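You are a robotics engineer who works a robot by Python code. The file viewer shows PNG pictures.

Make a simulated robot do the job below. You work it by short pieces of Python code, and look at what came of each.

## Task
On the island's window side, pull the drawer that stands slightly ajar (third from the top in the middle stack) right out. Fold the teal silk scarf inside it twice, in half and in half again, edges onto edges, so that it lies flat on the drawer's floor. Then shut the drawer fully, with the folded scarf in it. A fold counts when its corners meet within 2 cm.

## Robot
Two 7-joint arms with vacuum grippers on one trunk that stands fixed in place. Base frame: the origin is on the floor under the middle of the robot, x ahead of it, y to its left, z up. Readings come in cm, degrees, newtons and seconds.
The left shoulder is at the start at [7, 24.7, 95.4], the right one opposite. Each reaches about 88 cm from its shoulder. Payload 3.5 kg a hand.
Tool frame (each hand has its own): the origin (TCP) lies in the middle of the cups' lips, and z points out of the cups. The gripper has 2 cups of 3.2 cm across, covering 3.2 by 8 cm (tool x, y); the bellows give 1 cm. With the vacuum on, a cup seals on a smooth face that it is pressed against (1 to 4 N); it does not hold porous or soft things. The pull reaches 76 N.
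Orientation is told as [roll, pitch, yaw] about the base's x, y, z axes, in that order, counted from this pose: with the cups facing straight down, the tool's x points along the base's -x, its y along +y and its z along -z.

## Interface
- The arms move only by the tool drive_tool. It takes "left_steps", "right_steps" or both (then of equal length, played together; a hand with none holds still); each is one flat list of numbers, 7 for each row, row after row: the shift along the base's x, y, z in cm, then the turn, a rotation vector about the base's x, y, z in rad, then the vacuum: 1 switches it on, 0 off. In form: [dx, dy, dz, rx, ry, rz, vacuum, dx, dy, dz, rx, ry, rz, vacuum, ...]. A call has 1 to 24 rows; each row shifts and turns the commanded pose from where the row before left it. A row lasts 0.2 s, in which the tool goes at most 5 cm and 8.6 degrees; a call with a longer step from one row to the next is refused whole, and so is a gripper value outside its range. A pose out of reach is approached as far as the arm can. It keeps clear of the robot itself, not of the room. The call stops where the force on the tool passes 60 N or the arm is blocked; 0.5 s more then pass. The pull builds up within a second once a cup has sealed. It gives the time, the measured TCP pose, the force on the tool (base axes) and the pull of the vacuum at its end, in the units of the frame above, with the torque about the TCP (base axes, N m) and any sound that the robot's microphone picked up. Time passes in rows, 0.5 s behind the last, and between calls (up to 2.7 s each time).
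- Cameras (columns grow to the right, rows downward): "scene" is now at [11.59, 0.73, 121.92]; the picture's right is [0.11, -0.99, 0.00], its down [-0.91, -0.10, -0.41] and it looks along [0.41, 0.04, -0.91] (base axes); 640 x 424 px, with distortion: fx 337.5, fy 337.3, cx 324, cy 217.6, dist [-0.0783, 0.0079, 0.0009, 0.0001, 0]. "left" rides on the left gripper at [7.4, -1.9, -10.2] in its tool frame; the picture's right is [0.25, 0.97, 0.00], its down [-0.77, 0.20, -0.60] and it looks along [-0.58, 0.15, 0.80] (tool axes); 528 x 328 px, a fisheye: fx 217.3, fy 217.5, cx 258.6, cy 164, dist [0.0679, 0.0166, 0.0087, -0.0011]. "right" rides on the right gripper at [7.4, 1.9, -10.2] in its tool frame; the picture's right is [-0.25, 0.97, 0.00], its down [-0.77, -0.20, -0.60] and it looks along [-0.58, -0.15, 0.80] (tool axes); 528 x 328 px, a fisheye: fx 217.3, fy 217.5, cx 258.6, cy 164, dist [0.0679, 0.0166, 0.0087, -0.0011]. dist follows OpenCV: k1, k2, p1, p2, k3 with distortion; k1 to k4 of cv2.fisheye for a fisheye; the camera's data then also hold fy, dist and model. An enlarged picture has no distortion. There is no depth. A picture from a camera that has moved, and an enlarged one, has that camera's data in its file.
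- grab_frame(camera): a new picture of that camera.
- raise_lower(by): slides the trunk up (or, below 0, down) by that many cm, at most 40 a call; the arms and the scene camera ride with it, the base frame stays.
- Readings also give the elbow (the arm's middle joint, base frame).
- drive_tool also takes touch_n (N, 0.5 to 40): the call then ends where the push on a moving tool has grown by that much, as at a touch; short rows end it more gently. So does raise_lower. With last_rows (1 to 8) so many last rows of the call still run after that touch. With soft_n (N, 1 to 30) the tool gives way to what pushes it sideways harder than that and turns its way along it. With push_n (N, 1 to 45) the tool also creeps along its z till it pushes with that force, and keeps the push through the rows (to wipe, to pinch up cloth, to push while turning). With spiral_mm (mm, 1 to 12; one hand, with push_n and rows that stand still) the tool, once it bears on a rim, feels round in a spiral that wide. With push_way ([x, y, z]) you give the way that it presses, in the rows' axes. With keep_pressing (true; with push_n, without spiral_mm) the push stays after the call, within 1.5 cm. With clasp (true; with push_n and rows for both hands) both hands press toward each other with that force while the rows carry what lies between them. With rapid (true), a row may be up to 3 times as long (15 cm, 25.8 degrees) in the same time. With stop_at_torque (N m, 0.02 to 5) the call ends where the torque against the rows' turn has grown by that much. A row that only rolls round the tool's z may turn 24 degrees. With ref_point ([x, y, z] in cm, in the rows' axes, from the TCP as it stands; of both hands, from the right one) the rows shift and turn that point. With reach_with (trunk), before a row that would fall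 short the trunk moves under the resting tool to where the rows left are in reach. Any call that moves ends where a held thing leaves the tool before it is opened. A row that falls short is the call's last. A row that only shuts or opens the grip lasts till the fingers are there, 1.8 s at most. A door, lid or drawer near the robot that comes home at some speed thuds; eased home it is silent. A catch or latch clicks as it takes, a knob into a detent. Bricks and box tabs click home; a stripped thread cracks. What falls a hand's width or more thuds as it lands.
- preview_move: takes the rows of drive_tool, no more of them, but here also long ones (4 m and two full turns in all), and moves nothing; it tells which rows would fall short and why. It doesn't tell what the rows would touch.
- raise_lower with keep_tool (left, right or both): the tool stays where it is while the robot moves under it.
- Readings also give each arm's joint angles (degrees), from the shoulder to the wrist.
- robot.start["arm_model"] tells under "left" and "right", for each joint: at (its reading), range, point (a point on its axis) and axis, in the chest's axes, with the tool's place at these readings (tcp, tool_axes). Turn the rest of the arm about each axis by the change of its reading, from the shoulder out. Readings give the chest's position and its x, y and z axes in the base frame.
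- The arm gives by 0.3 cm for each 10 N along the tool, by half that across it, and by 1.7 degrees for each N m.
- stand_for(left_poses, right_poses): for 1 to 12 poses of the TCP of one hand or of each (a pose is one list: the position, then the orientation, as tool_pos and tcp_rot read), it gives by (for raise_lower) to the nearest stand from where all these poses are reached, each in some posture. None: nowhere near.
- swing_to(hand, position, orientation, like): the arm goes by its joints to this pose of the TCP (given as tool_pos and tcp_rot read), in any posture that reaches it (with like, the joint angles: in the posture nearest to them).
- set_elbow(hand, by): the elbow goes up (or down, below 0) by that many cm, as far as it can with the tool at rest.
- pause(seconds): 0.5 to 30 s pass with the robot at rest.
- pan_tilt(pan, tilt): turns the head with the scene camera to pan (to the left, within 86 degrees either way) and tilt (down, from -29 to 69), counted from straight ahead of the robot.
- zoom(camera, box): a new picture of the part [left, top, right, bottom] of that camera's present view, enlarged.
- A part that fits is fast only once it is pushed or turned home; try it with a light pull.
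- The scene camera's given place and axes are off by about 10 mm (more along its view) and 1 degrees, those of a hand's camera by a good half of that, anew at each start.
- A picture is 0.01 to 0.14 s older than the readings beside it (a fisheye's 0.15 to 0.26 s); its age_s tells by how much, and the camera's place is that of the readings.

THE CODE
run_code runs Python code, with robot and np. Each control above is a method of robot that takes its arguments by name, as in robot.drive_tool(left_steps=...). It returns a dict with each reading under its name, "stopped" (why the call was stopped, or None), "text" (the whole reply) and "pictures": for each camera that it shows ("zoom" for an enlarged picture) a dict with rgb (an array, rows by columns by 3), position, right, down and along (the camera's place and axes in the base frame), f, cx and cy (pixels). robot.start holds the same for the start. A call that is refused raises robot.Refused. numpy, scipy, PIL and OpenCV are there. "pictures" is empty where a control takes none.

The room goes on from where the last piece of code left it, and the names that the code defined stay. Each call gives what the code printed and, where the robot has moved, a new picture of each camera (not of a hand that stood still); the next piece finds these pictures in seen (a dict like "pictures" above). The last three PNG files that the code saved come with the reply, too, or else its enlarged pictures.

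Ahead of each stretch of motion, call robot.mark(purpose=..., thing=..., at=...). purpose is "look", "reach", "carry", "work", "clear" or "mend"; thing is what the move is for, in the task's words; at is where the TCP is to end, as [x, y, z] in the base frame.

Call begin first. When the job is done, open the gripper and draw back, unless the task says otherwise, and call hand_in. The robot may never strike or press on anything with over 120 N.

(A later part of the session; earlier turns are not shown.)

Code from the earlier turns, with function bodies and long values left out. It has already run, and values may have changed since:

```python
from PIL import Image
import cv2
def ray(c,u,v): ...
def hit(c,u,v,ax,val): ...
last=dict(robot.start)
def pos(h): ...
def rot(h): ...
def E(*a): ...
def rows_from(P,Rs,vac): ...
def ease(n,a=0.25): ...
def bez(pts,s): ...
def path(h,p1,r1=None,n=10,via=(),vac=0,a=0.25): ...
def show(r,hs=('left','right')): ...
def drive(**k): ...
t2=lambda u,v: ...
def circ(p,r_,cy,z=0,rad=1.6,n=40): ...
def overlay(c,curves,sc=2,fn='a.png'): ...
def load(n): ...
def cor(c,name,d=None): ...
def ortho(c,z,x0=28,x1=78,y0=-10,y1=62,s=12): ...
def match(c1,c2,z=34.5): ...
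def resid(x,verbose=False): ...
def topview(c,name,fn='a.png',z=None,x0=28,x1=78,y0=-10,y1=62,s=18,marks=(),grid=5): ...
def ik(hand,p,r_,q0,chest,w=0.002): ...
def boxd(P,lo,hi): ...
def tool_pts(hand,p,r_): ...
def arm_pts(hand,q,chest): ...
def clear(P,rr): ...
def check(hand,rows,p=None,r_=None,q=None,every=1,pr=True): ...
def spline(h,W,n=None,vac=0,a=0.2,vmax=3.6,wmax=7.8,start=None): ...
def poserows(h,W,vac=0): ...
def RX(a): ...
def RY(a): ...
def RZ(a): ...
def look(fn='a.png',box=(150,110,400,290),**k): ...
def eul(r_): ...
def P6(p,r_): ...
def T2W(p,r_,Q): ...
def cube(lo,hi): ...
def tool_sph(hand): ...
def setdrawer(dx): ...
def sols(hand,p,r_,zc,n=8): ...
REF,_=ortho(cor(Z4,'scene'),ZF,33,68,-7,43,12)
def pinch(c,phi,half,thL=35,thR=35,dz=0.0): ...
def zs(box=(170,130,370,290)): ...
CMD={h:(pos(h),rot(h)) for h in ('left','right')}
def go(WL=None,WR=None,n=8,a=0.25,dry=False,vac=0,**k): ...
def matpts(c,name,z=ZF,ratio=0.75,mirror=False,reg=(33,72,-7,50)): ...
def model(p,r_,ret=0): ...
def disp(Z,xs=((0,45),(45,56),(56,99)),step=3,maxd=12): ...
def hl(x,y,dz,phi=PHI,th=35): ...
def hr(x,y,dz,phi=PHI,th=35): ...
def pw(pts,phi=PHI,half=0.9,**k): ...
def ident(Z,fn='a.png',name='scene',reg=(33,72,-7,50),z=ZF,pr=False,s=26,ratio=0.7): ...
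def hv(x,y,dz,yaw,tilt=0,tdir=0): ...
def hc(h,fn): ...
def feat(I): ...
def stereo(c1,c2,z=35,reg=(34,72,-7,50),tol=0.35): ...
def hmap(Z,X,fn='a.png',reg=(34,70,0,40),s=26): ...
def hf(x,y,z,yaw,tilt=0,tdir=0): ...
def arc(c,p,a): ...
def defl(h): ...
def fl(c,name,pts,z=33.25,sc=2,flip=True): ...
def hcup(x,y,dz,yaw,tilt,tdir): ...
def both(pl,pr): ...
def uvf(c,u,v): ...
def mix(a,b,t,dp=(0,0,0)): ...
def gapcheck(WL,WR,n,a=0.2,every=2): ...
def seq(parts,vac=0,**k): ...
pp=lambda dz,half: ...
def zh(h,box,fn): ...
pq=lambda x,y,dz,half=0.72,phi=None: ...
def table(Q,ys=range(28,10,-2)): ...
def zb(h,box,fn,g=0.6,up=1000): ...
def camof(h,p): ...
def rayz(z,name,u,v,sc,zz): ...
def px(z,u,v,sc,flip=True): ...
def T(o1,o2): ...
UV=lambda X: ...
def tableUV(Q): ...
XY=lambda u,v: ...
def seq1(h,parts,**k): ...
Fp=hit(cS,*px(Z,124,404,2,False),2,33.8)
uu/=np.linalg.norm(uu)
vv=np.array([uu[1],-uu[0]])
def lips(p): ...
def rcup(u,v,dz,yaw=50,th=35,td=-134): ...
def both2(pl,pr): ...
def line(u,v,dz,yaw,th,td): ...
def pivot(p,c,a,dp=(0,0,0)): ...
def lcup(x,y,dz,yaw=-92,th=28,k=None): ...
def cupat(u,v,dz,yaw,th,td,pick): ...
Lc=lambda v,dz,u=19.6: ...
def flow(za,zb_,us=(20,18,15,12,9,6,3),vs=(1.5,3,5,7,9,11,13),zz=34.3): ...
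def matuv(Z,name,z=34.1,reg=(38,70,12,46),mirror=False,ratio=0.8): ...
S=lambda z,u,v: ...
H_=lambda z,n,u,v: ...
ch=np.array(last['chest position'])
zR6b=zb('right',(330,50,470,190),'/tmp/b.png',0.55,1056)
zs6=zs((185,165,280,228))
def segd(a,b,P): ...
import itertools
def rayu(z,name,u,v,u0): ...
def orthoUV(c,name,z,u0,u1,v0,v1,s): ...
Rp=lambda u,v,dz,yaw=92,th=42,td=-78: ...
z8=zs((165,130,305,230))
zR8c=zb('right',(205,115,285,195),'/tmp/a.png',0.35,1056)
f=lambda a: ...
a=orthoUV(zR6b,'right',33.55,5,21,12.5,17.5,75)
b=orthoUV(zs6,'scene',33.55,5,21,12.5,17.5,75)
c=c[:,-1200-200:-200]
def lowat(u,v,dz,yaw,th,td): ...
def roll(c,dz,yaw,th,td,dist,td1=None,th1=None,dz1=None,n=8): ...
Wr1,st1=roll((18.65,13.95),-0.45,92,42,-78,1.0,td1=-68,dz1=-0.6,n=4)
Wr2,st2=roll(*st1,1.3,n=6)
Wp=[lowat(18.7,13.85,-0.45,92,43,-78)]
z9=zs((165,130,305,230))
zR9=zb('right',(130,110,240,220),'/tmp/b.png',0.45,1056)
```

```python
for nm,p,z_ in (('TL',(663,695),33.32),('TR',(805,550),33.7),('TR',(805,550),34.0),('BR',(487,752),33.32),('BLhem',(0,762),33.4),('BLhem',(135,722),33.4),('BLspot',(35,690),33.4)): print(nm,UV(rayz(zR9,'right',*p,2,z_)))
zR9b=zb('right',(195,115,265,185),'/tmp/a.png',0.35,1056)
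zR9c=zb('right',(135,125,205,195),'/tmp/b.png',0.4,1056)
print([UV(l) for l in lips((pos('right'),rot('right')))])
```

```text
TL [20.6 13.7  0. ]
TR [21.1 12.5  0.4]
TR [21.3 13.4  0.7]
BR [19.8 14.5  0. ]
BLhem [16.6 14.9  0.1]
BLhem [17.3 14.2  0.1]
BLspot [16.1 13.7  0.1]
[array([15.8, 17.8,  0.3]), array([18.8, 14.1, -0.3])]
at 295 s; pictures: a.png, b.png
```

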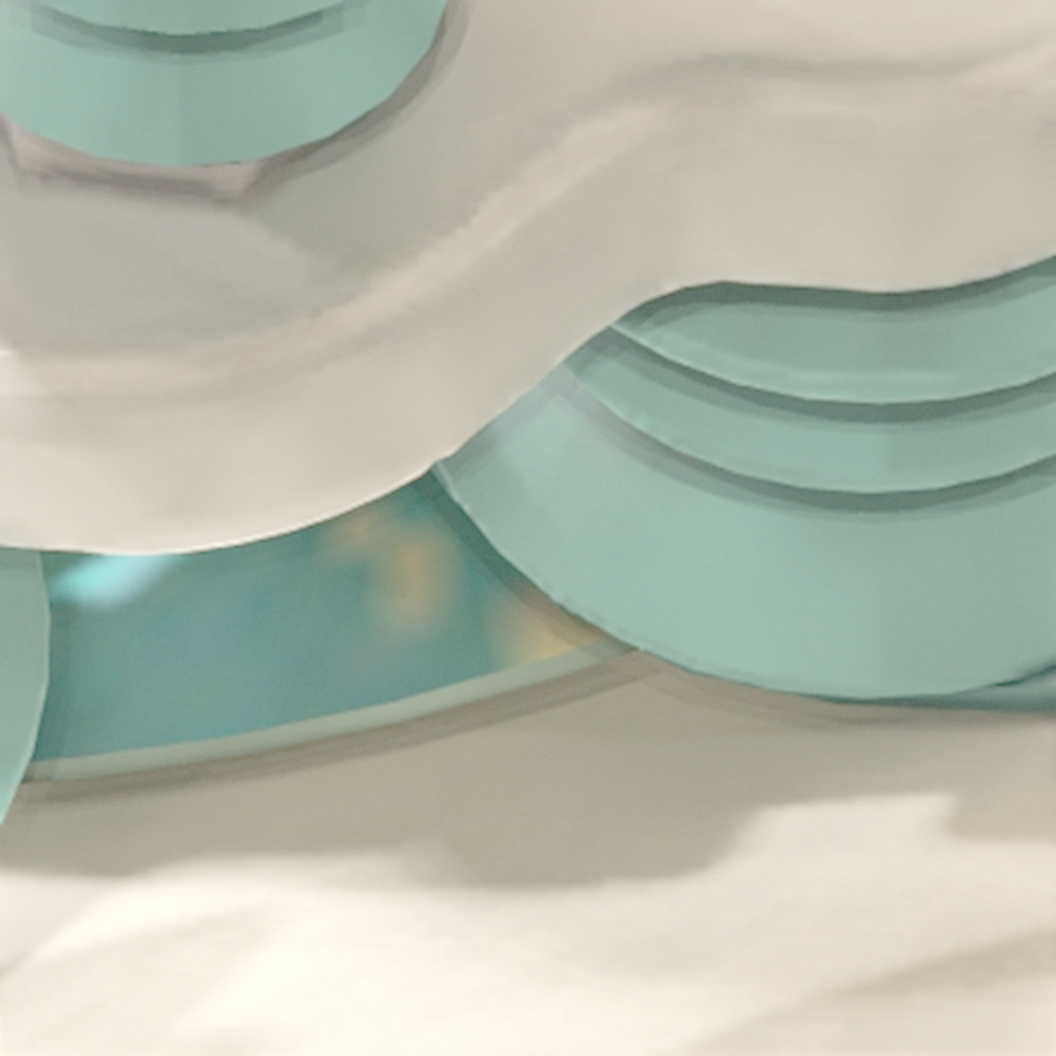

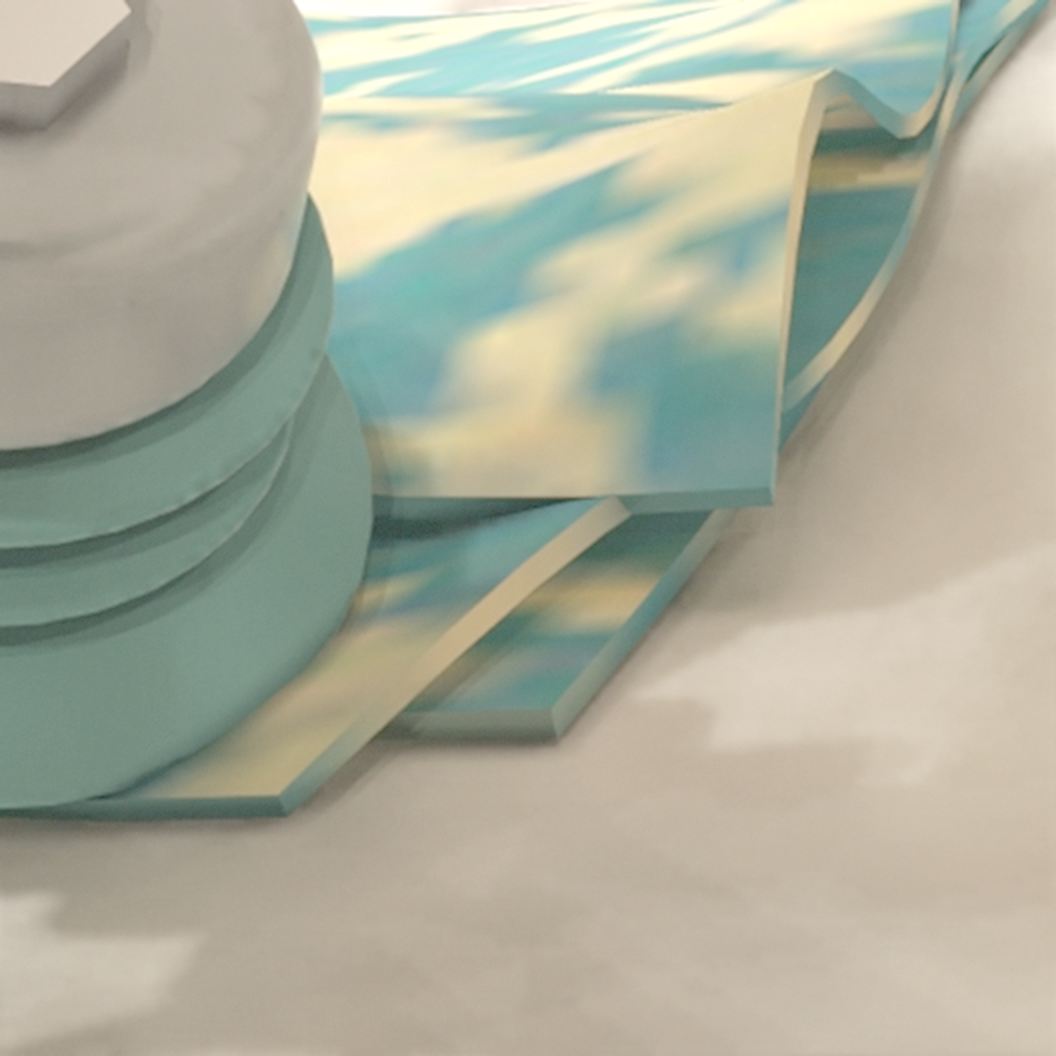

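```python
zR9d=zb('right',(222,125,262,165),'/tmp/b.png',0.3,1056)
def enh(im):
    a=im.astype(float); r=a[...,0]/(a[...,1]+5); return (255*np.clip((r-0.55)/0.6,0,1)).astype(np.uint8)
c=cor(zR9d,'right')
a=orthoUV(zR9d,'right',33.45,13,20,10.5,16.5,85)
b=orthoUV(zR9b,'right',33.7,13,20,10.5,16.5,85)
cc=REF[20:100,30:115][::-1,::-1]; cc=cv2.resize(cc,None,fx=85/12,fy=85/12,interpolation=cv2.INTER_CUBIC)
top=np.hstack([a,b]); bot=np.zeros((cc.shape[0],top.shape[1],3),np.uint8); bot[:,:cc.shape[1]]=cc
Image.fromarray(np.vstack([top,bot])).save('/tmp/a.png'); print(UV(np.array(c['position'])))
```

```text
[24.2 23.6  4.3]
at 295 s; pictures: b.png, a.png
```

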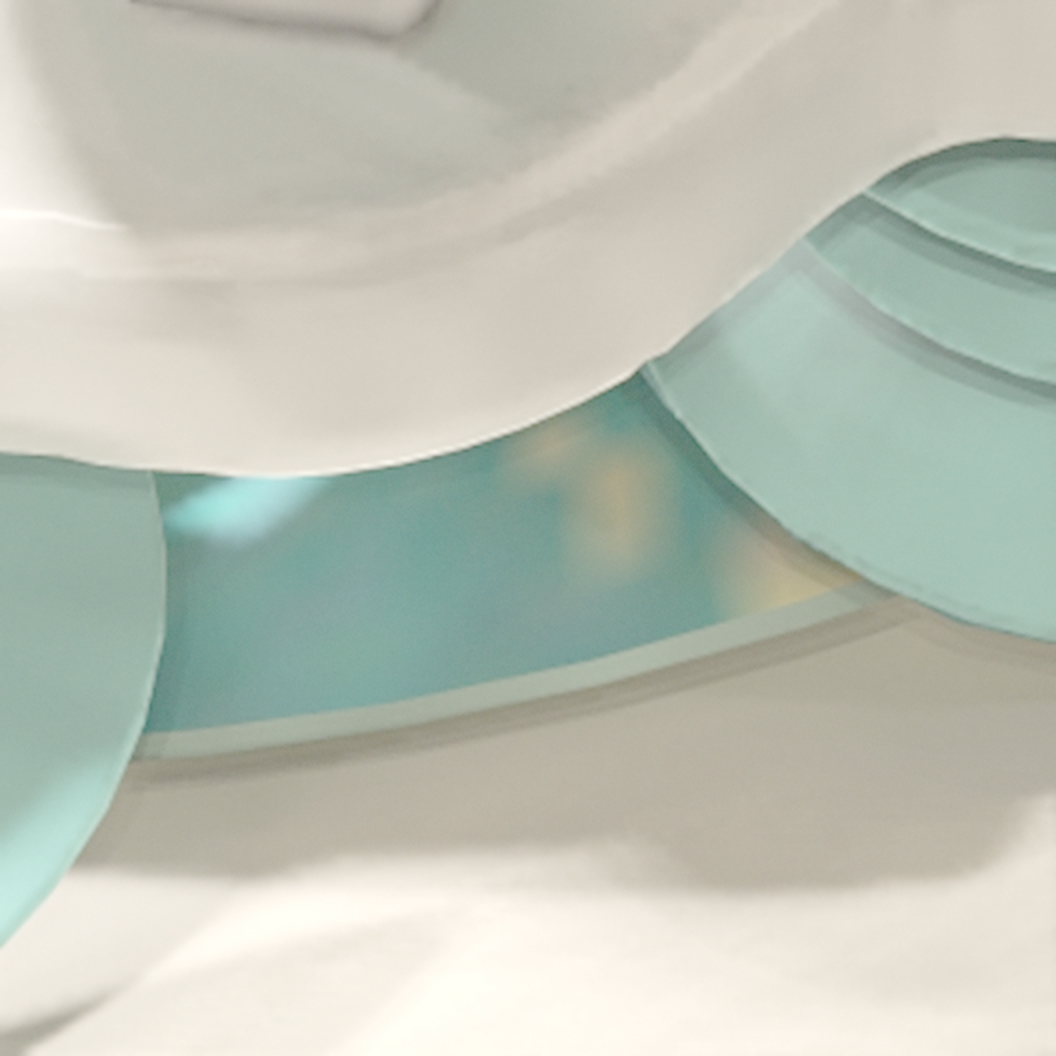

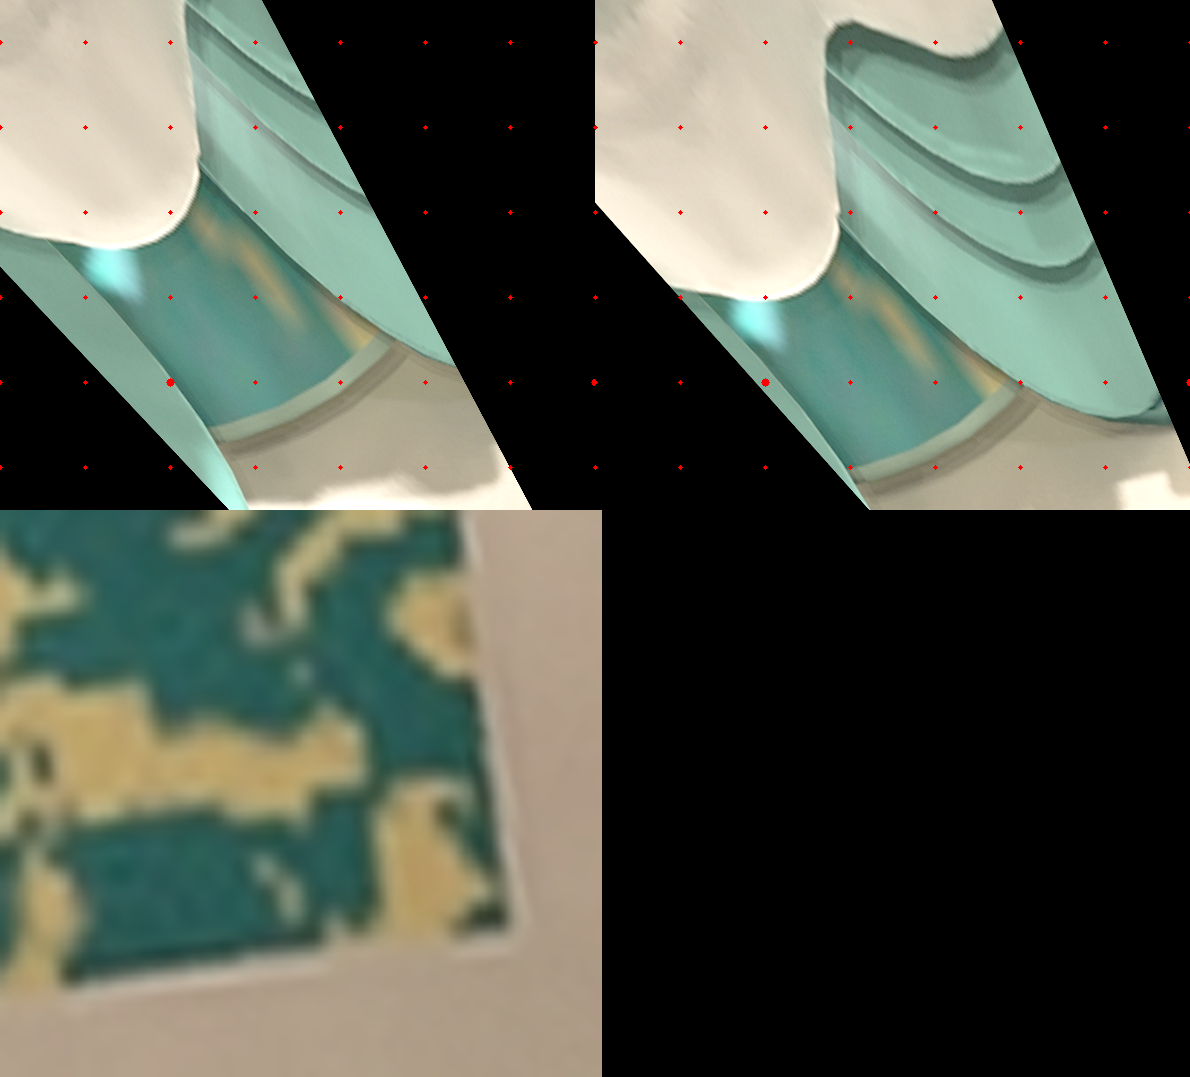

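```python
tg=[np.r_[XY(18.4,13.5),33.6],np.r_[XY(17,14.8),33.5],np.r_[XY(20.3,14.3),33.5],np.r_[XY(17,13),34.5]]
qL=np.array(last['left_joint angles']); A,a_=tool_pts('left',*CMD['left']); B,b_=arm_pts('left',qL,ch); LA=np.vstack([A,B]); La=np.r_[a_,b_]
out=[]
for x,y,dz,th,td,dy in itertools.product((43,45,47,49,51),(13,15,17,19,21,23),(1.0,2.0,3.0,3.8),(40,46,52,58),(-135,-125,-115,-105,-95),(-30,-15,0,15)):
    yaw=td+180+dy; p=hv(x,y,dz,yaw,th,td); P,rr=tool_pts('right',*p)
    c=clear(P,rr)[0]
    if c<1.8 or (P[9:11,2]-rr[9:11]).min()<33.9: continue
    ls=[UV(l) for l in lips(p)]
    if any(l[1]<18.3 and l[0]<23 for l in ls) and dz<2.9: continue
    cam=camof('right',p)
    if min((segd(cam,e,P[:5])-rr[:5]).min() for e in tg)<0.25: continue
    d=cam-tg[0]; el=np.degrees(np.arctan2(d[2],np.linalg.norm(d[:2]))); az=np.degrees(np.arctan2(d[:2]@uu,d[:2]@vv))
    out.append((el*1.2+az+0.5*np.linalg.norm(d),x,y,dz,yaw,th,td,round(el,1),round(az),round(np.linalg.norm(d),1),c))
out.sort(); print(len(out)); n=0
for o in out[:150]:
    p=hv(*o[1:7]); q,e=ik('right',*p,np.array(last['right_joint angles']),ch); ca=clear(*arm_pts('right',q,ch))
    if e<0.1 and ca[0]>1.8:
        print([float(t) for t in o[1:]],np.round(q),ca,UV(camof('right',p))); n+=1
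        if n>10: break
```

```text
2554
[51.0, 23.0, 3.0, 15.0, 46.0, -135.0, 29.5, -36.0, 16.2, 1.9] [ 59.  -6.  83.  74.  22.  43. -61.] (2.4, 'front', 17) [10.2 24.9  8.3]
[51.0, 23.0, 3.0, 30.0, 46.0, -135.0, 25.7, -28.0, 15.4, 2.5] [ 63.  -7.  77.  73.  22.  40. -68.] (2.4, 'front', 17) [11.8 25.7  7. ]
[51.0, 23.0, 3.8, 15.0, 46.0, -135.0, 31.9, -36.0, 16.6, 1.9] [ 60.  -6.  84.  75.  24.  43. -60.] (2.5, 'front', 17) [10.2 24.9  9.1]
[51.0, 23.0, 3.0, 15.0, 40.0, -135.0, 32.9, -37.0, 16.4, 2.2] [ 63.  -9.  83.  70.  33.  39. -51.] (3.5, 'front', 17) [10.2 24.5  9.2]
[51.0, 23.0, 3.0, 55.0, 58.0, -125.0, 14.0, -11.0, 13.5, 3.0] [ 63.  -3.  66.  75.  -2.  30. -96.] (2.0, 'front', 10) [15.9 26.4  3.6]
[43.0, 23.0, 1.0, 85.0, 52.0, -95.0, 8.5, -6.0, 17.0, 2.9] [  68.   -3.   61.   77.    6.    7. -104.] (2.7, 'wallR', 10) [16.6 30.2  2.8]
[51.0, 23.0, 3.8, 30.0, 46.0, -135.0, 28.3, -28.0, 15.8, 2.5] [ 64.  -7.  77.  74.  23.  41. -67.] (2.4, 'front', 17) [11.8 25.7  7.8]
[51.0, 23.0, 3.0, 25.0, 52.0, -125.0, 26.8, -26.0, 15.5, 2.7] [ 60.  -2.  79.  75.  12.  32. -70.] (3.3, 'front', 9) [12.3 25.9  7.3]
[51.0, 23.0, 3.8, 40.0, 58.0, -125.0, 21.1, -19.0, 14.6, 3.0] [ 61.  -1.  73.  77.   1.  31. -86.] (2.1, 'front', 10) [14.  26.4  5.5]
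[51.0, 23.0, 3.8, 15.0, 40.0, -135.0, 35.2, -37.0, 16.8, 2.2] [ 64.  -9.  83.  71.  35.  40. -50.] (3.7, 'front', 17) [10.2 24.5 10. ]
[49.0, 23.0, 3.0, 40.0, 46.0, -125.0, 23.7, -22.0, 16.7, 1.8] [ 66.  -6.  73.  76.  20.  33. -72.] (2.3, 'front', 17) [12.6 27.6  7. ]
at 295 s; pictures: none, as the robot has not moved
```

```python
RV2=hv(49.5,21.5,3.1,55,53,-120)
print(UV(camof('right',RV2)),[UV(l) for l in lips(RV2)])
c0=CMD['right']
Wv=[(c0[0]+np.array([-0.2,-0.5,1.6]),c0[1]),hv(49.8,20.8,2.9,75,48,-98),RV2]
gapcheck([CMD['left']],Wv,10,a=0.25)
P,rr=tool_pts('right',*RV2); cam=camof('right',RV2); print([round((segd(cam,e,P[:5])-rr[:5]).min(),1) for e in tg])
```

```text
[16.4 28.5  5. ] [array([13.3, 17.3,  3.5]), array([18. , 16.2,  3.2])]
2 [66.  27.8 35.5] [50.4 20.9 36.1] gap 8.8 (4.9, 'cab', 17) (7.3, 'wallR', 10) err 0.0 0.0
4 [66.  27.8 35.5] [50.  20.8 37.4] gap 9.0 (4.9, 'cab', 17) (6.3, 'wallR', 10) err 0.0 0.0
6 [66.  27.8 35.5] [49.7 20.9 37.8] gap 9.5 (4.9, 'cab', 17) (4.7, 'wallR', 10) err 0.0 0.0
8 [66.  27.8 35.5] [49.5 21.3 37.9] gap 9.9 (4.9, 'cab', 17) (3.5, 'wallR', 10) err 0.0 0.0
10 [66.  27.8 35.5] [49.5 21.5 37.9] gap 10.0 (4.9, 'cab', 17) (3.0, 'front', 17) err 0.0 0.0
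every row is in reach
[np.float64(2.5), np.float64(3.0), np.float64(3.0), np.float64(1.9)]
at 295 s; pictures: scene
```

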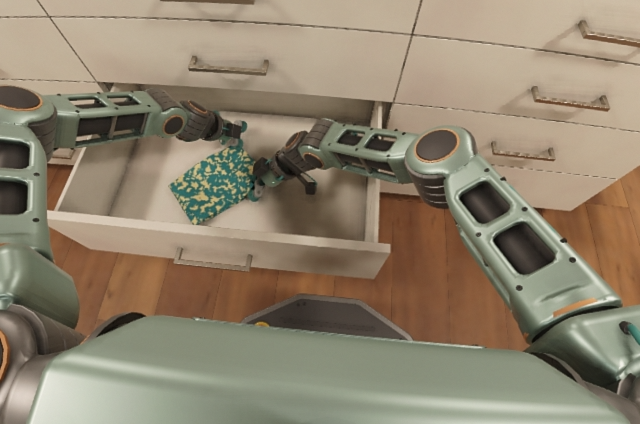

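```python
RV2=hv(49.0,21.8,2.2,56,52,-120)
Wv=[(c0[0]+np.array([-0.2,-0.5,1.5]),c0[1]),hv(49.6,20.8,2.4,75,47,-98),RV2]
q,e=ik('right',*RV2,np.array(last['right_joint angles']),ch); print(clear(*arm_pts('right',q,ch)),clear(*tool_pts('right',*RV2)),UV(camof('right',RV2)))
assert clear(*arm_pts('right',q,ch))[0]>1.9
robot.mark(purpose='look',thing='teal silk scarf',at=[float(x) for x in RV2[0]])
r=go(WR=Wv,n=10)
z10=zs((165,130,305,230)); Image.fromarray(z10['rgb']).resize((1280,844),Image.LANCZOS).save('/tmp/a.png'); flow(z9,z10,vs=(3,5,7,9,11,13,15))
zR10=zb('right',(150,50,280,180),'/tmp/b.png',0.45,1056)
```

```text
(2.6, 'front', 17) (2.7, 'front', 8) [16.  28.7  4.3]
t 297.1 stopped None chest [0.05, 0.06, 80.42] []
  right [48.94, 21.7, 36.99] [5.3, -51.8, 53.5] F [-0.3, -0.1, -0.9] T [0.04, -0.01, 0.02] pull 0.1 q [64.6, -1.3, 68.6, 78.5, 7.5, 27.9, -91.5] el [38.9, -20.92, 63.95]
u\v (3, 5, 7, 9, 11, 13, 15)
20   0.0, 0.0   -0.0, 0.1   -3.1, 4.2?  -3.6, 3.8?  -3.5, 2.8    7.4,-15.9?   3.3,-17.0?
18   0.0, 0.0   -0.0, 0.1   -0.1, 0.3?  -0.2, 0.6?  -0.0, 0.6?  -1.2, 1.0   -2.4, 0.1?
15   0.0, 0.0    0.0, 0.0   -0.0, 0.2   -0.0, 0.5?  -0.1, 0.5?  -0.3, 0.8?  -1.4, 0.4?
12   0.0, 0.0    0.0, 0.1    0.0, 0.2   -0.0, 0.2   -0.1, 0.2?  -0.3, 0.1?  -0.5,-0.0?
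9   0.0, 0.0    0.0, 0.0    0.0, 0.0   -0.0, 0.0   -0.0, 0.1   -0.1, 0.1   -0.1, 0.1 
6   0.0, 0.0    0.0, 0.0    0.0, 0.0   -0.0, 0.0   -0.0, 0.0   -0.0, 0.0   -0.1, 0.0 
3   0.0, 0.0    0.0, 0.0   -0.0, 0.0   -0.0, 0.0   -0.0,-0.0   -0.0,-0.0   -0.1,-0.0
at 297 s; pictures: scene, right, a.png, b.png
```

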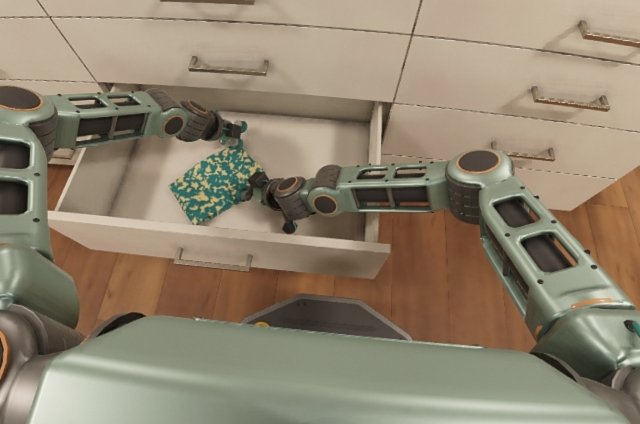

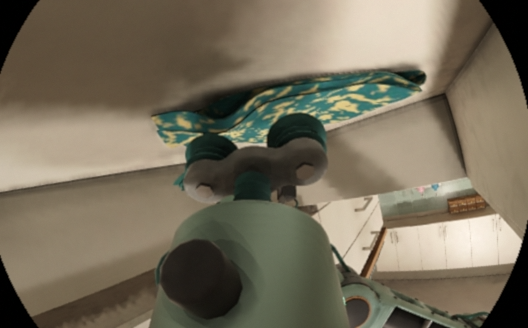

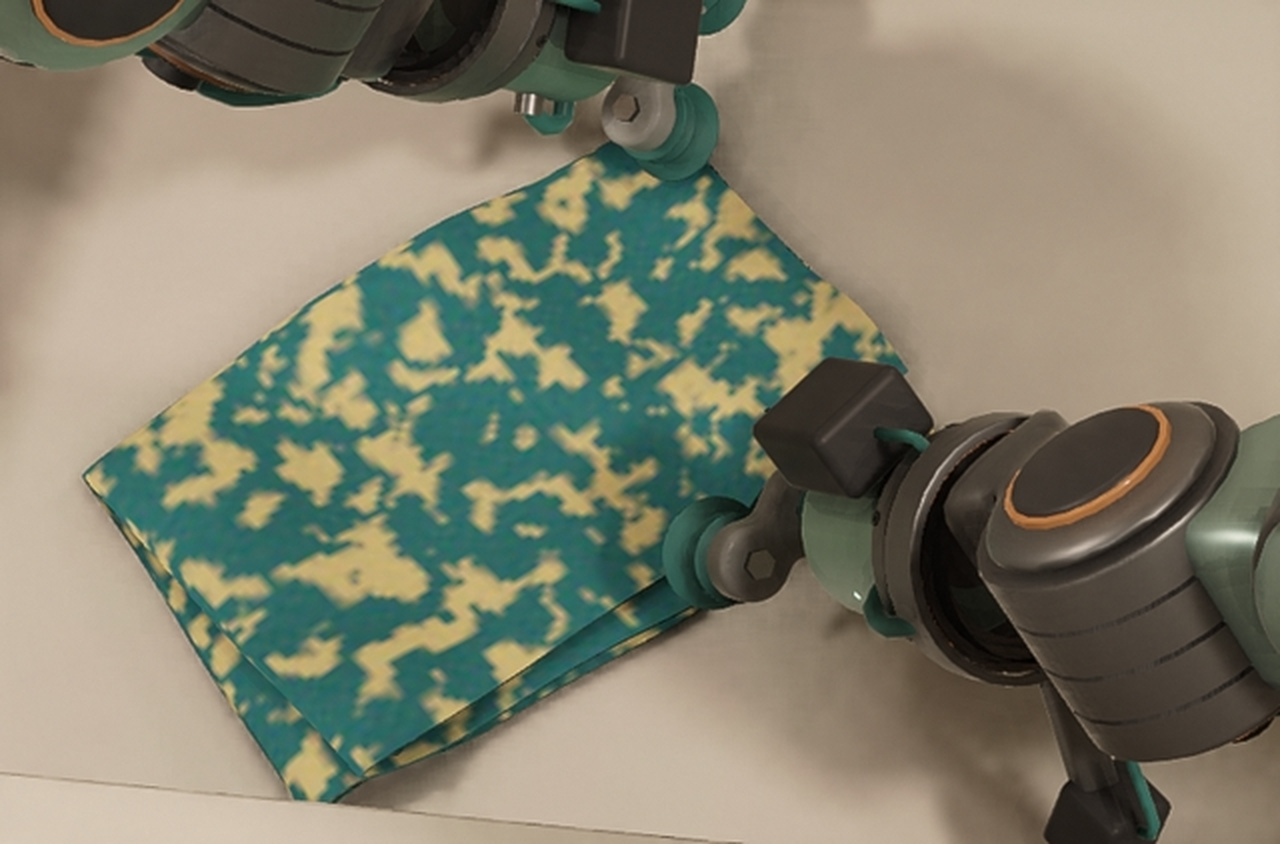

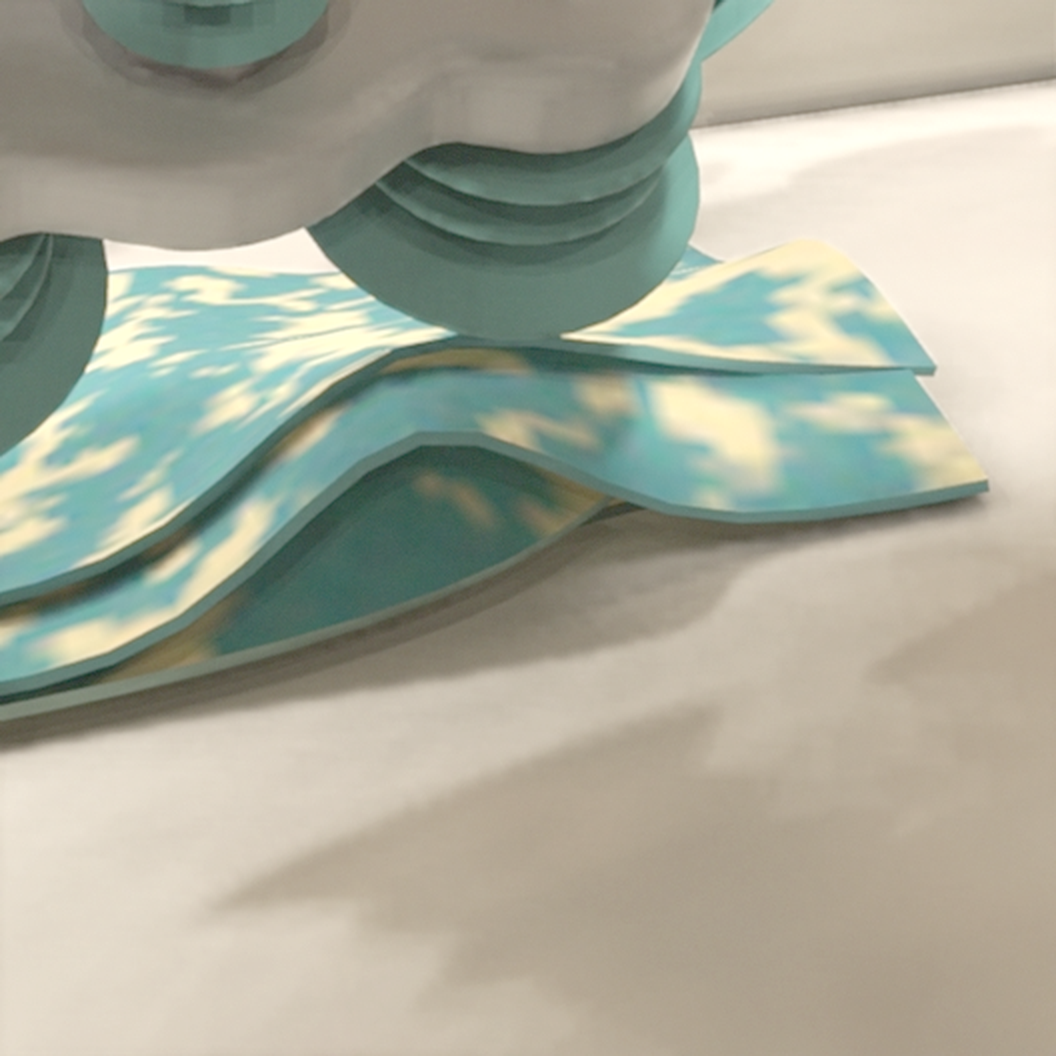

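```python
zR10b=zb('right',(190,92,236,138),'/tmp/a.png',0.3,1056)
for nm,p,z_ in (('BR',(988,480),33.45),('TR',(935,368),33.8),('BLhem',(480,572),33.5),('BLhem',(560,535),33.5),('BLhem',(610,500),33.5),('BLhem',(610,500),33.8),('TLhem',(630,510),33.4),('yel',(200,660),33.5)): print(nm,UV(rayz(zR10,'right',*p,2,z_)))
X,e=T(S(z10,908,371),H_(zR10,'right',935,368)); print('TR',UV(X),e)
a=orthoUV(zR10b,'right',33.5,14,20,9,16.5,90); Image.fromarray(a).save('/tmp/b.png')
```

```text
BR [20.3 15.3  0.2]
TR [20.8 13.2  0.5]
BLhem [16.2 14.9  0.2]
BLhem [17.  14.5  0.2]
BLhem [17.5 13.9  0.2]
BLhem [17.4 14.8  0.5]
TLhem [17.7 14.   0.1]
yel [13.8 15.5  0.2]
TR [21.  12.8  0.4] 0.09527624965953738
at 297 s; pictures: a.png, b.png
```

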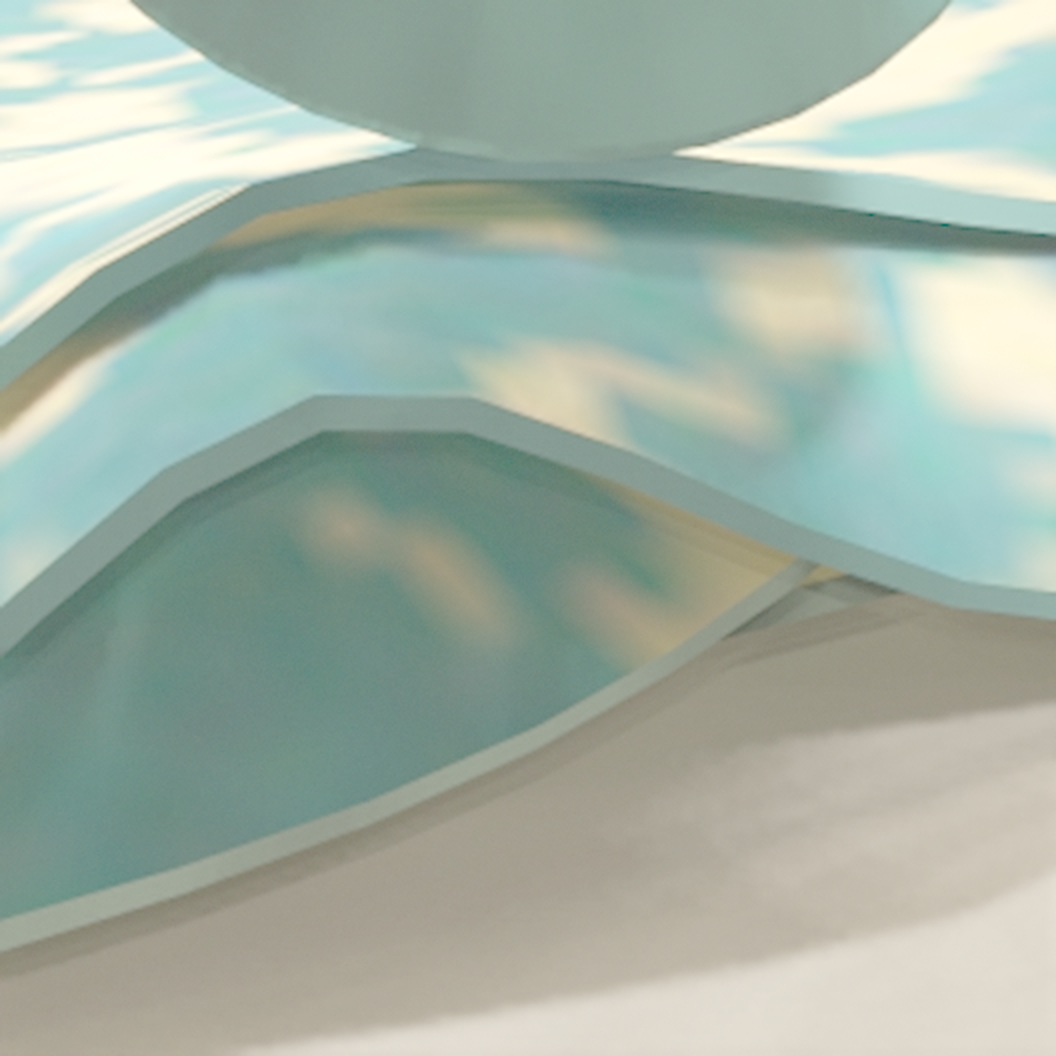

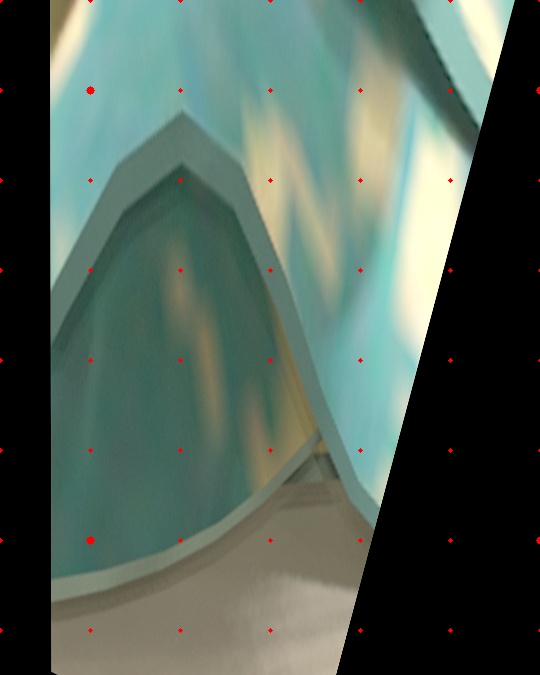

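```python
zK=zb('right',(365,45,440,120),'/tmp/a.png',0.4,1056)
zK2=zb('right',(250,30,400,150),'/tmp/b.png',0.45,1056)
zsK=zs((172,195,222,228)); a=zsK['rgb']/255.; Image.fromarray((255*np.clip(a/np.percentile(a,99),0,1)**0.55).astype(np.uint8)).resize((1280,844),Image.LANCZOS).save('/tmp/c.png')
```

```text
at 297 s; pictures: a.png, b.png, c.png
```

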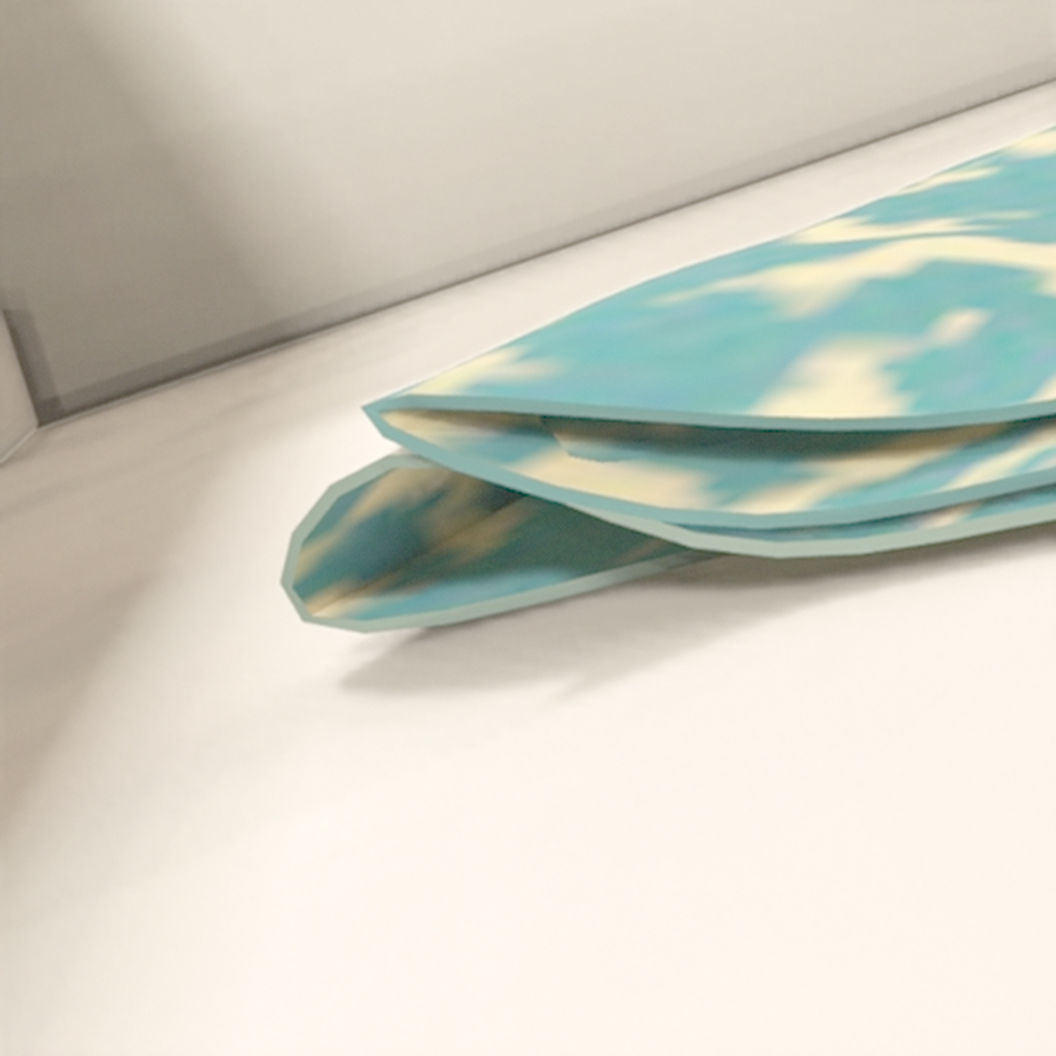

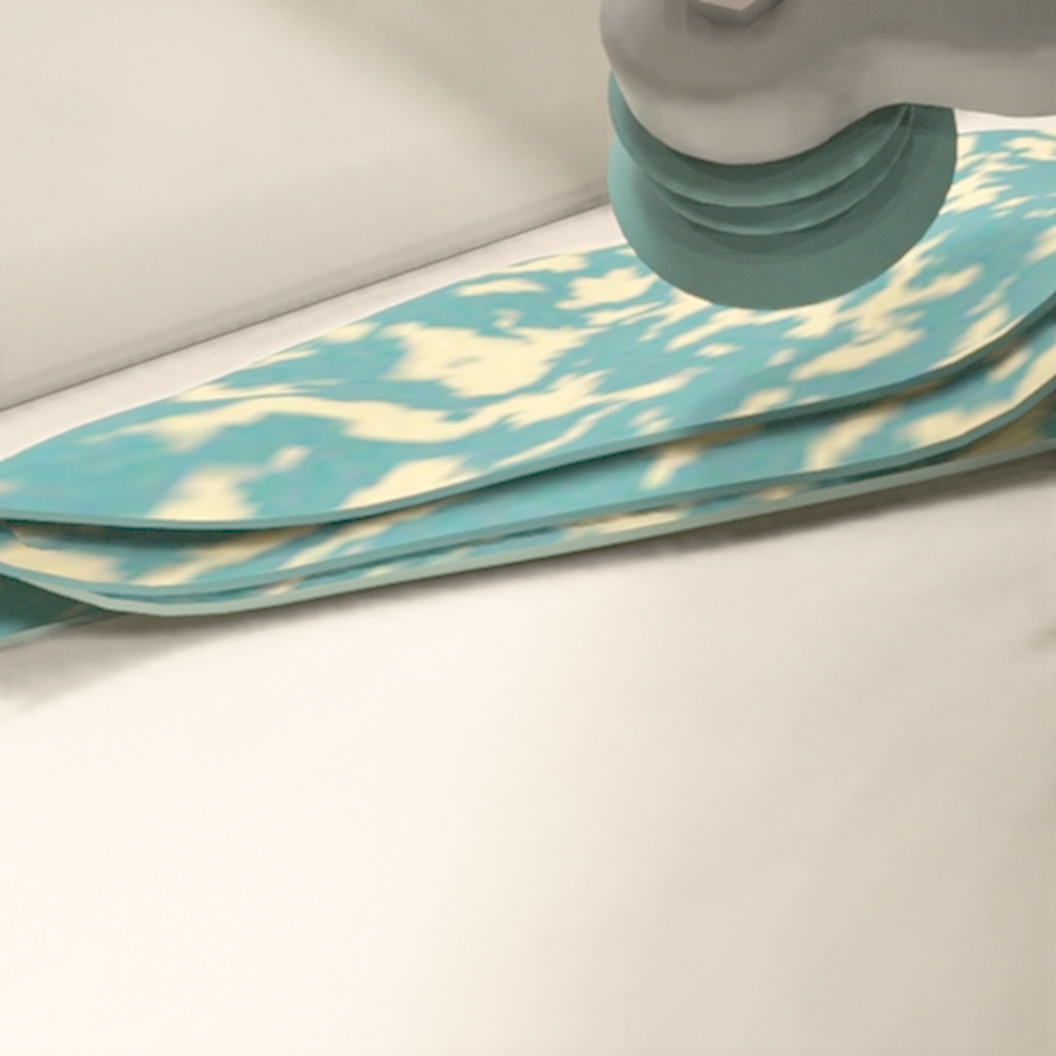

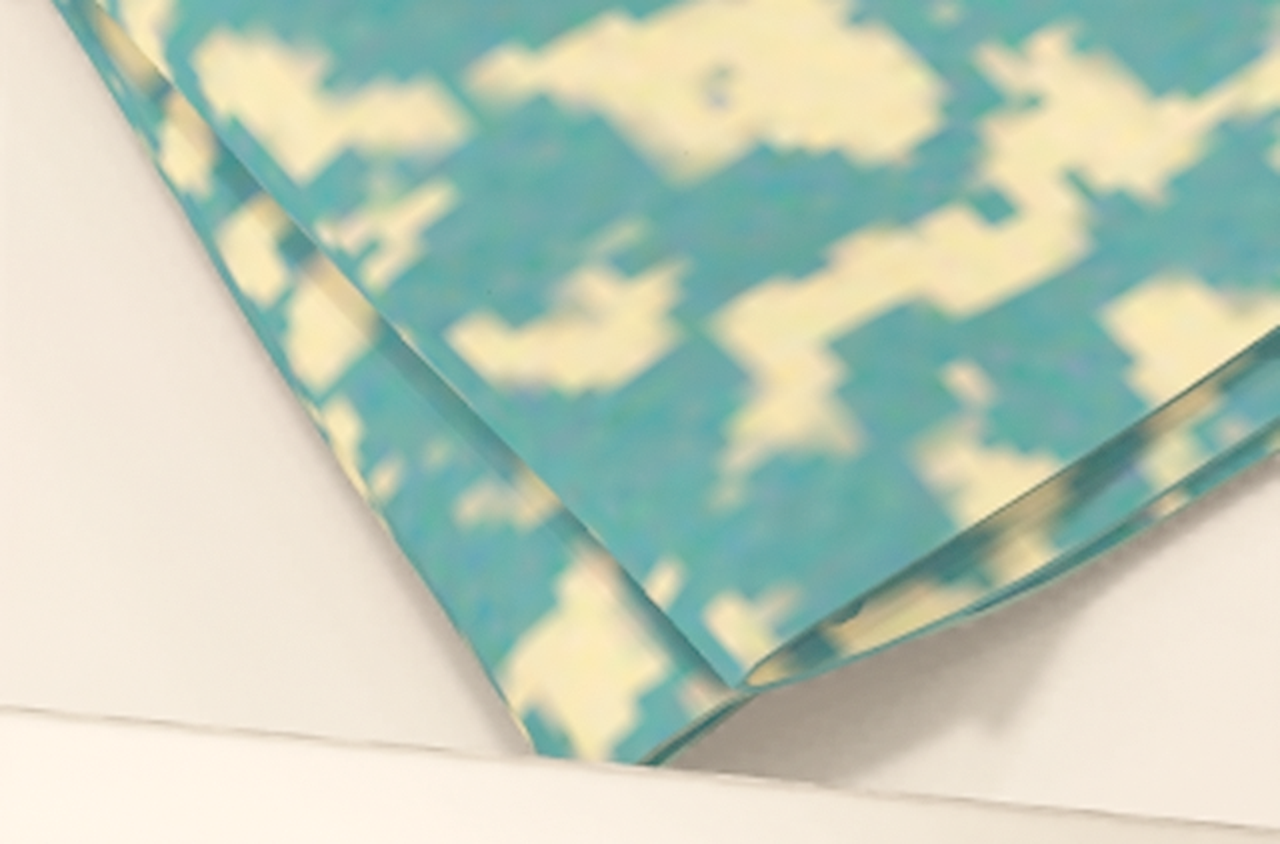

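```python
X,e=T(S(zsK,735,686),H_(zK,'right',365,408)); print('Kup',UV(X),X.round(1),e)
def rayv(z,name,u,v,v0):
    o,d=ray(*H_(z,name,u,v)); t=(v0-(o[:2]-Fp[:2])@vv)/(d[:2]@vv); return UV(o+d*t)
for p in ((690,552),(430,620),(365,628),(305,615),(285,583),(297,535),(335,487),(405,460),(540,497),(690,545),(780,552)): print(p,rayv(zK,'right',*p,14.6),rayv(zK,'right',*p,15.1))
print(UV(rayz(zK,'right',430,625,2,33.33)),UV(rayz(zK,'right',780,556,2,33.4)))
for p in ((535,752),(330,430),(100,60),(655,765)): print('lowK edge',UV(hit(*S(zsK,*p),2,33.9)))
```

```text
Kup [ 0.9 15.7  2.3] [39.6 32.  35.6] 0.04823454872519065
(690, 552) [ 2.  14.6  0.3] [ 2.5 15.1  0.5]
(430, 620) [-0.5 14.6  0.2] [ 0.1 15.1  0.4]
(365, 628) [-1.1 14.6  0.2] [-0.4 15.1  0.4]
(305, 615) [-1.6 14.6  0.5] [-0.9 15.1  0.6]
(285, 583) [-1.7 14.6  0.8] [-1.  15.1  0.9]
(297, 535) [-1.4 14.6  1.2] [-0.8 15.1  1.3]
(335, 487) [-0.9 14.6  1.5] [-0.3 15.1  1.6]
(405, 460) [-0.2 14.6  1.6] [ 0.4 15.1  1.7]
(540, 497) [ 0.9 14.6  1. ] [ 1.4 15.1  1.2]
(690, 545) [ 2.1 14.6  0.3] [ 2.6 15.1  0.5]
(780, 552) [ 2.8 14.6  0.1] [ 3.3 15.1  0.3]
[-0.9 14.3  0. ] [ 2.9 14.7  0.1]
lowK edge [-1.  14.   0.6]
lowK edge [-0.9  9.8  0.6]
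lowK edge [-0.7  4.8  0.6]
lowK edge [-0.2 14.9  0.6]
at 297 s; pictures: none, as the robot has not moved
```

```python
Ru=lambda u,v,dz:lowat(u,v,dz,62,46,-134)
Wu1=[hv(51.8,19.0,2.3,60,48,-128),Ru(18.35,15.1,1.3),Ru(18.35,15.1,-0.45)]
Wu2=[Ru(16.9,15.0,-0.45)]
Wu3,stU=roll((17.0,15.0),-0.45,62,46,-134,-1.1,dz1=-0.65,n=5); print(stU,[UV(l) for l in lips(Wu1[-1])],[UV(l) for l in lips(Wu3[-1])])
gapcheck([CMD['left']],Wu1+Wu2+Wu3,20)
sv=dict(CMD); CMD['right']=Wu3[-1]
LK=lambda u,v,dz,yaw=-134,th=28,td=78:lowat(u,v,dz,yaw,th,td)
WK=[Lc(1.4,1.6,19.2),lowat(12,7,4.5,-115,32,112),LK(3.0,13.2,3.8),LK(1.8,14.0,2.3),LK(0.9,14.0,0.6),LK(-1.2,14.0,0.0)]
rows=spline('left',WK,n=22,a=0.2,start=CMD['left']); check('left',rows,p=CMD['left'][0],r_=CMD['left'][1],every=2); print(robot.preview_move(left_steps=rows)['text'])
print([UV(l) for l in lips(WK[-1])],camof('left',WK[-1]))
CMD.update(sv)
```

```text
((np.float64(15.900760673146333), np.float64(15.04090112832572)), -0.65, np.float64(101.39084841524412), 46, -134) [array([18.4, 15.1, -0.4]), array([22.9, 14. ,  0.6])] [array([15.9, 15. , -0.5]), array([18.5, 12.2,  2.3])]
2 [66.  27.8 35.5] [49.4 20.9 37.1] gap 10.6 (4.9, 'cab', 17) (2.8, 'front', 17) err 0.0 0.0
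4 [66.  27.8 35.5] [51.1 19.1 37.1] gap 10.4 (4.9, 'cab', 17) (3.7, 'front', 17) err 0.0 0.0
6 [66.  27.8 35.5] [54.7 19.4 36.5] gap 8.4 (4.9, 'cab', 17) (5.8, 'wallR', 10) err 0.0 0.0
8 [66.  27.8 35.5] [53.9 20.5 34.6] gap 8.8 (4.9, 'cab', 17) (4.8, 'wallR', 9) err 0.0 0.0
10 [66.  27.8 35.5] [53.9 20.8 34.8] gap 8.3 (4.9, 'cab', 17) (5.1, 'front', 10) err 0.0 0.0
12 [66.  27.8 35.5] [53.8 21.2 34.9] gap 7.7 (4.9, 'cab', 17) (5.2, 'front', 10) err 0.0 0.0
14 [66.  27.8 35.5] [53.6 21.6 35.1] gap 7.2 (4.9, 'cab', 17) (5.1, 'front', 14) err 0.0 0.0
16 [66.  27.8 35.5] [53.4 22.1 35.2] gap 6.7 (4.9, 'cab', 17) (4.9, 'front', 14) err 0.0 0.0
18 [66.  27.8 35.5] [53.2 22.4 35.3] gap 6.5 (4.9, 'cab', 17) (4.7, 'front', 14) err 0.0 0.0
20 [66.  27.8 35.5] [53.1 22.5 35.3] gap 6.5 (4.9, 'cab', 17) (4.6, 'front', 14) err 0.0 0.0
every row is in reach
1 [65.94 27.78 35.73] err0.0 tool (5.0, 'cab', 7) arm (4.9, 'cab', 17) [  81.   39.   55.   75.   14.   -1. -150.]
3 [65.65 27.79 37.19] err0.0 tool (4.5, 'cab', 6) arm (4.5, 'h2', 16) [  83.   41.   55.   77.   16.    0. -150.]
5 [63.76 27.82 38.43] err0.0 tool (4.9, 'h2', 8) arm (4.7, 'h2', 17) [  85.   43.   54.   82.   17.   -2. -151.]
7 [60.02 27.9  39.34] err0.0 tool (6.1, 'h2', 8) arm (6.0, 'h2', 17) [  88.   47.   53.   86.   19.   -9. -156.]
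9 [56.19 28.02 39.68] err0.0 tool (7.8, 'h2', 8) arm (7.7, 'h2', 17) [  91.   49.   50.   90.   22.  -15. -160.]
11 [52.73 28.24 39.6 ] err0.0 tool (9.2, 'h2', 8) arm (9.1, 'h2', 17) [  93.   50.   48.   93.   24.  -18. -165.]
13 [49.17 28.62 39.35] err0.0 tool (10.4, 'front', 11) arm (10.5, 'h2', 17) [  95.   50.   44.   95.   28.  -21. -171.]
15 [45.89 29.07 38.9 ] err0.0 tool (7.6, 'front', 11) arm (9.2, 'front', 17) [ 100.   48.   34.   99.   23.  -22. -172.]
17 [43.22 29.52 37.58] err0.0 tool (5.0, 'front', 11) arm (6.5, 'front', 17) [ 101.   47.   27.  102.   18.  -20. -172.]
19 [42.04 30.52 35.16] err0.0 tool (3.8, 'front', 11) arm (4.9, 'front', 16) [ 100.   45.   22.  101.   11.  -19. -172.]
21 [40.97 31.63 34.75] err0.0 tool (2.7, 'front', 11) arm (3.8, 'front', 16) [ 101.   45.   17.  101.    7.  -19. -172.]
22 [40.81 31.8  34.75] err0.0 tool (2.5, 'front', 11) arm (3.6, 'front', 16) [ 101.   45.   17.  102.    7.  -19. -172.]
every row is in reach
[array([ 3.4, 13.6,  1.3]), array([-1.2, 14. ,  0.1])] [45.4  42.29 40.33]
at 297 s; pictures: scene
```

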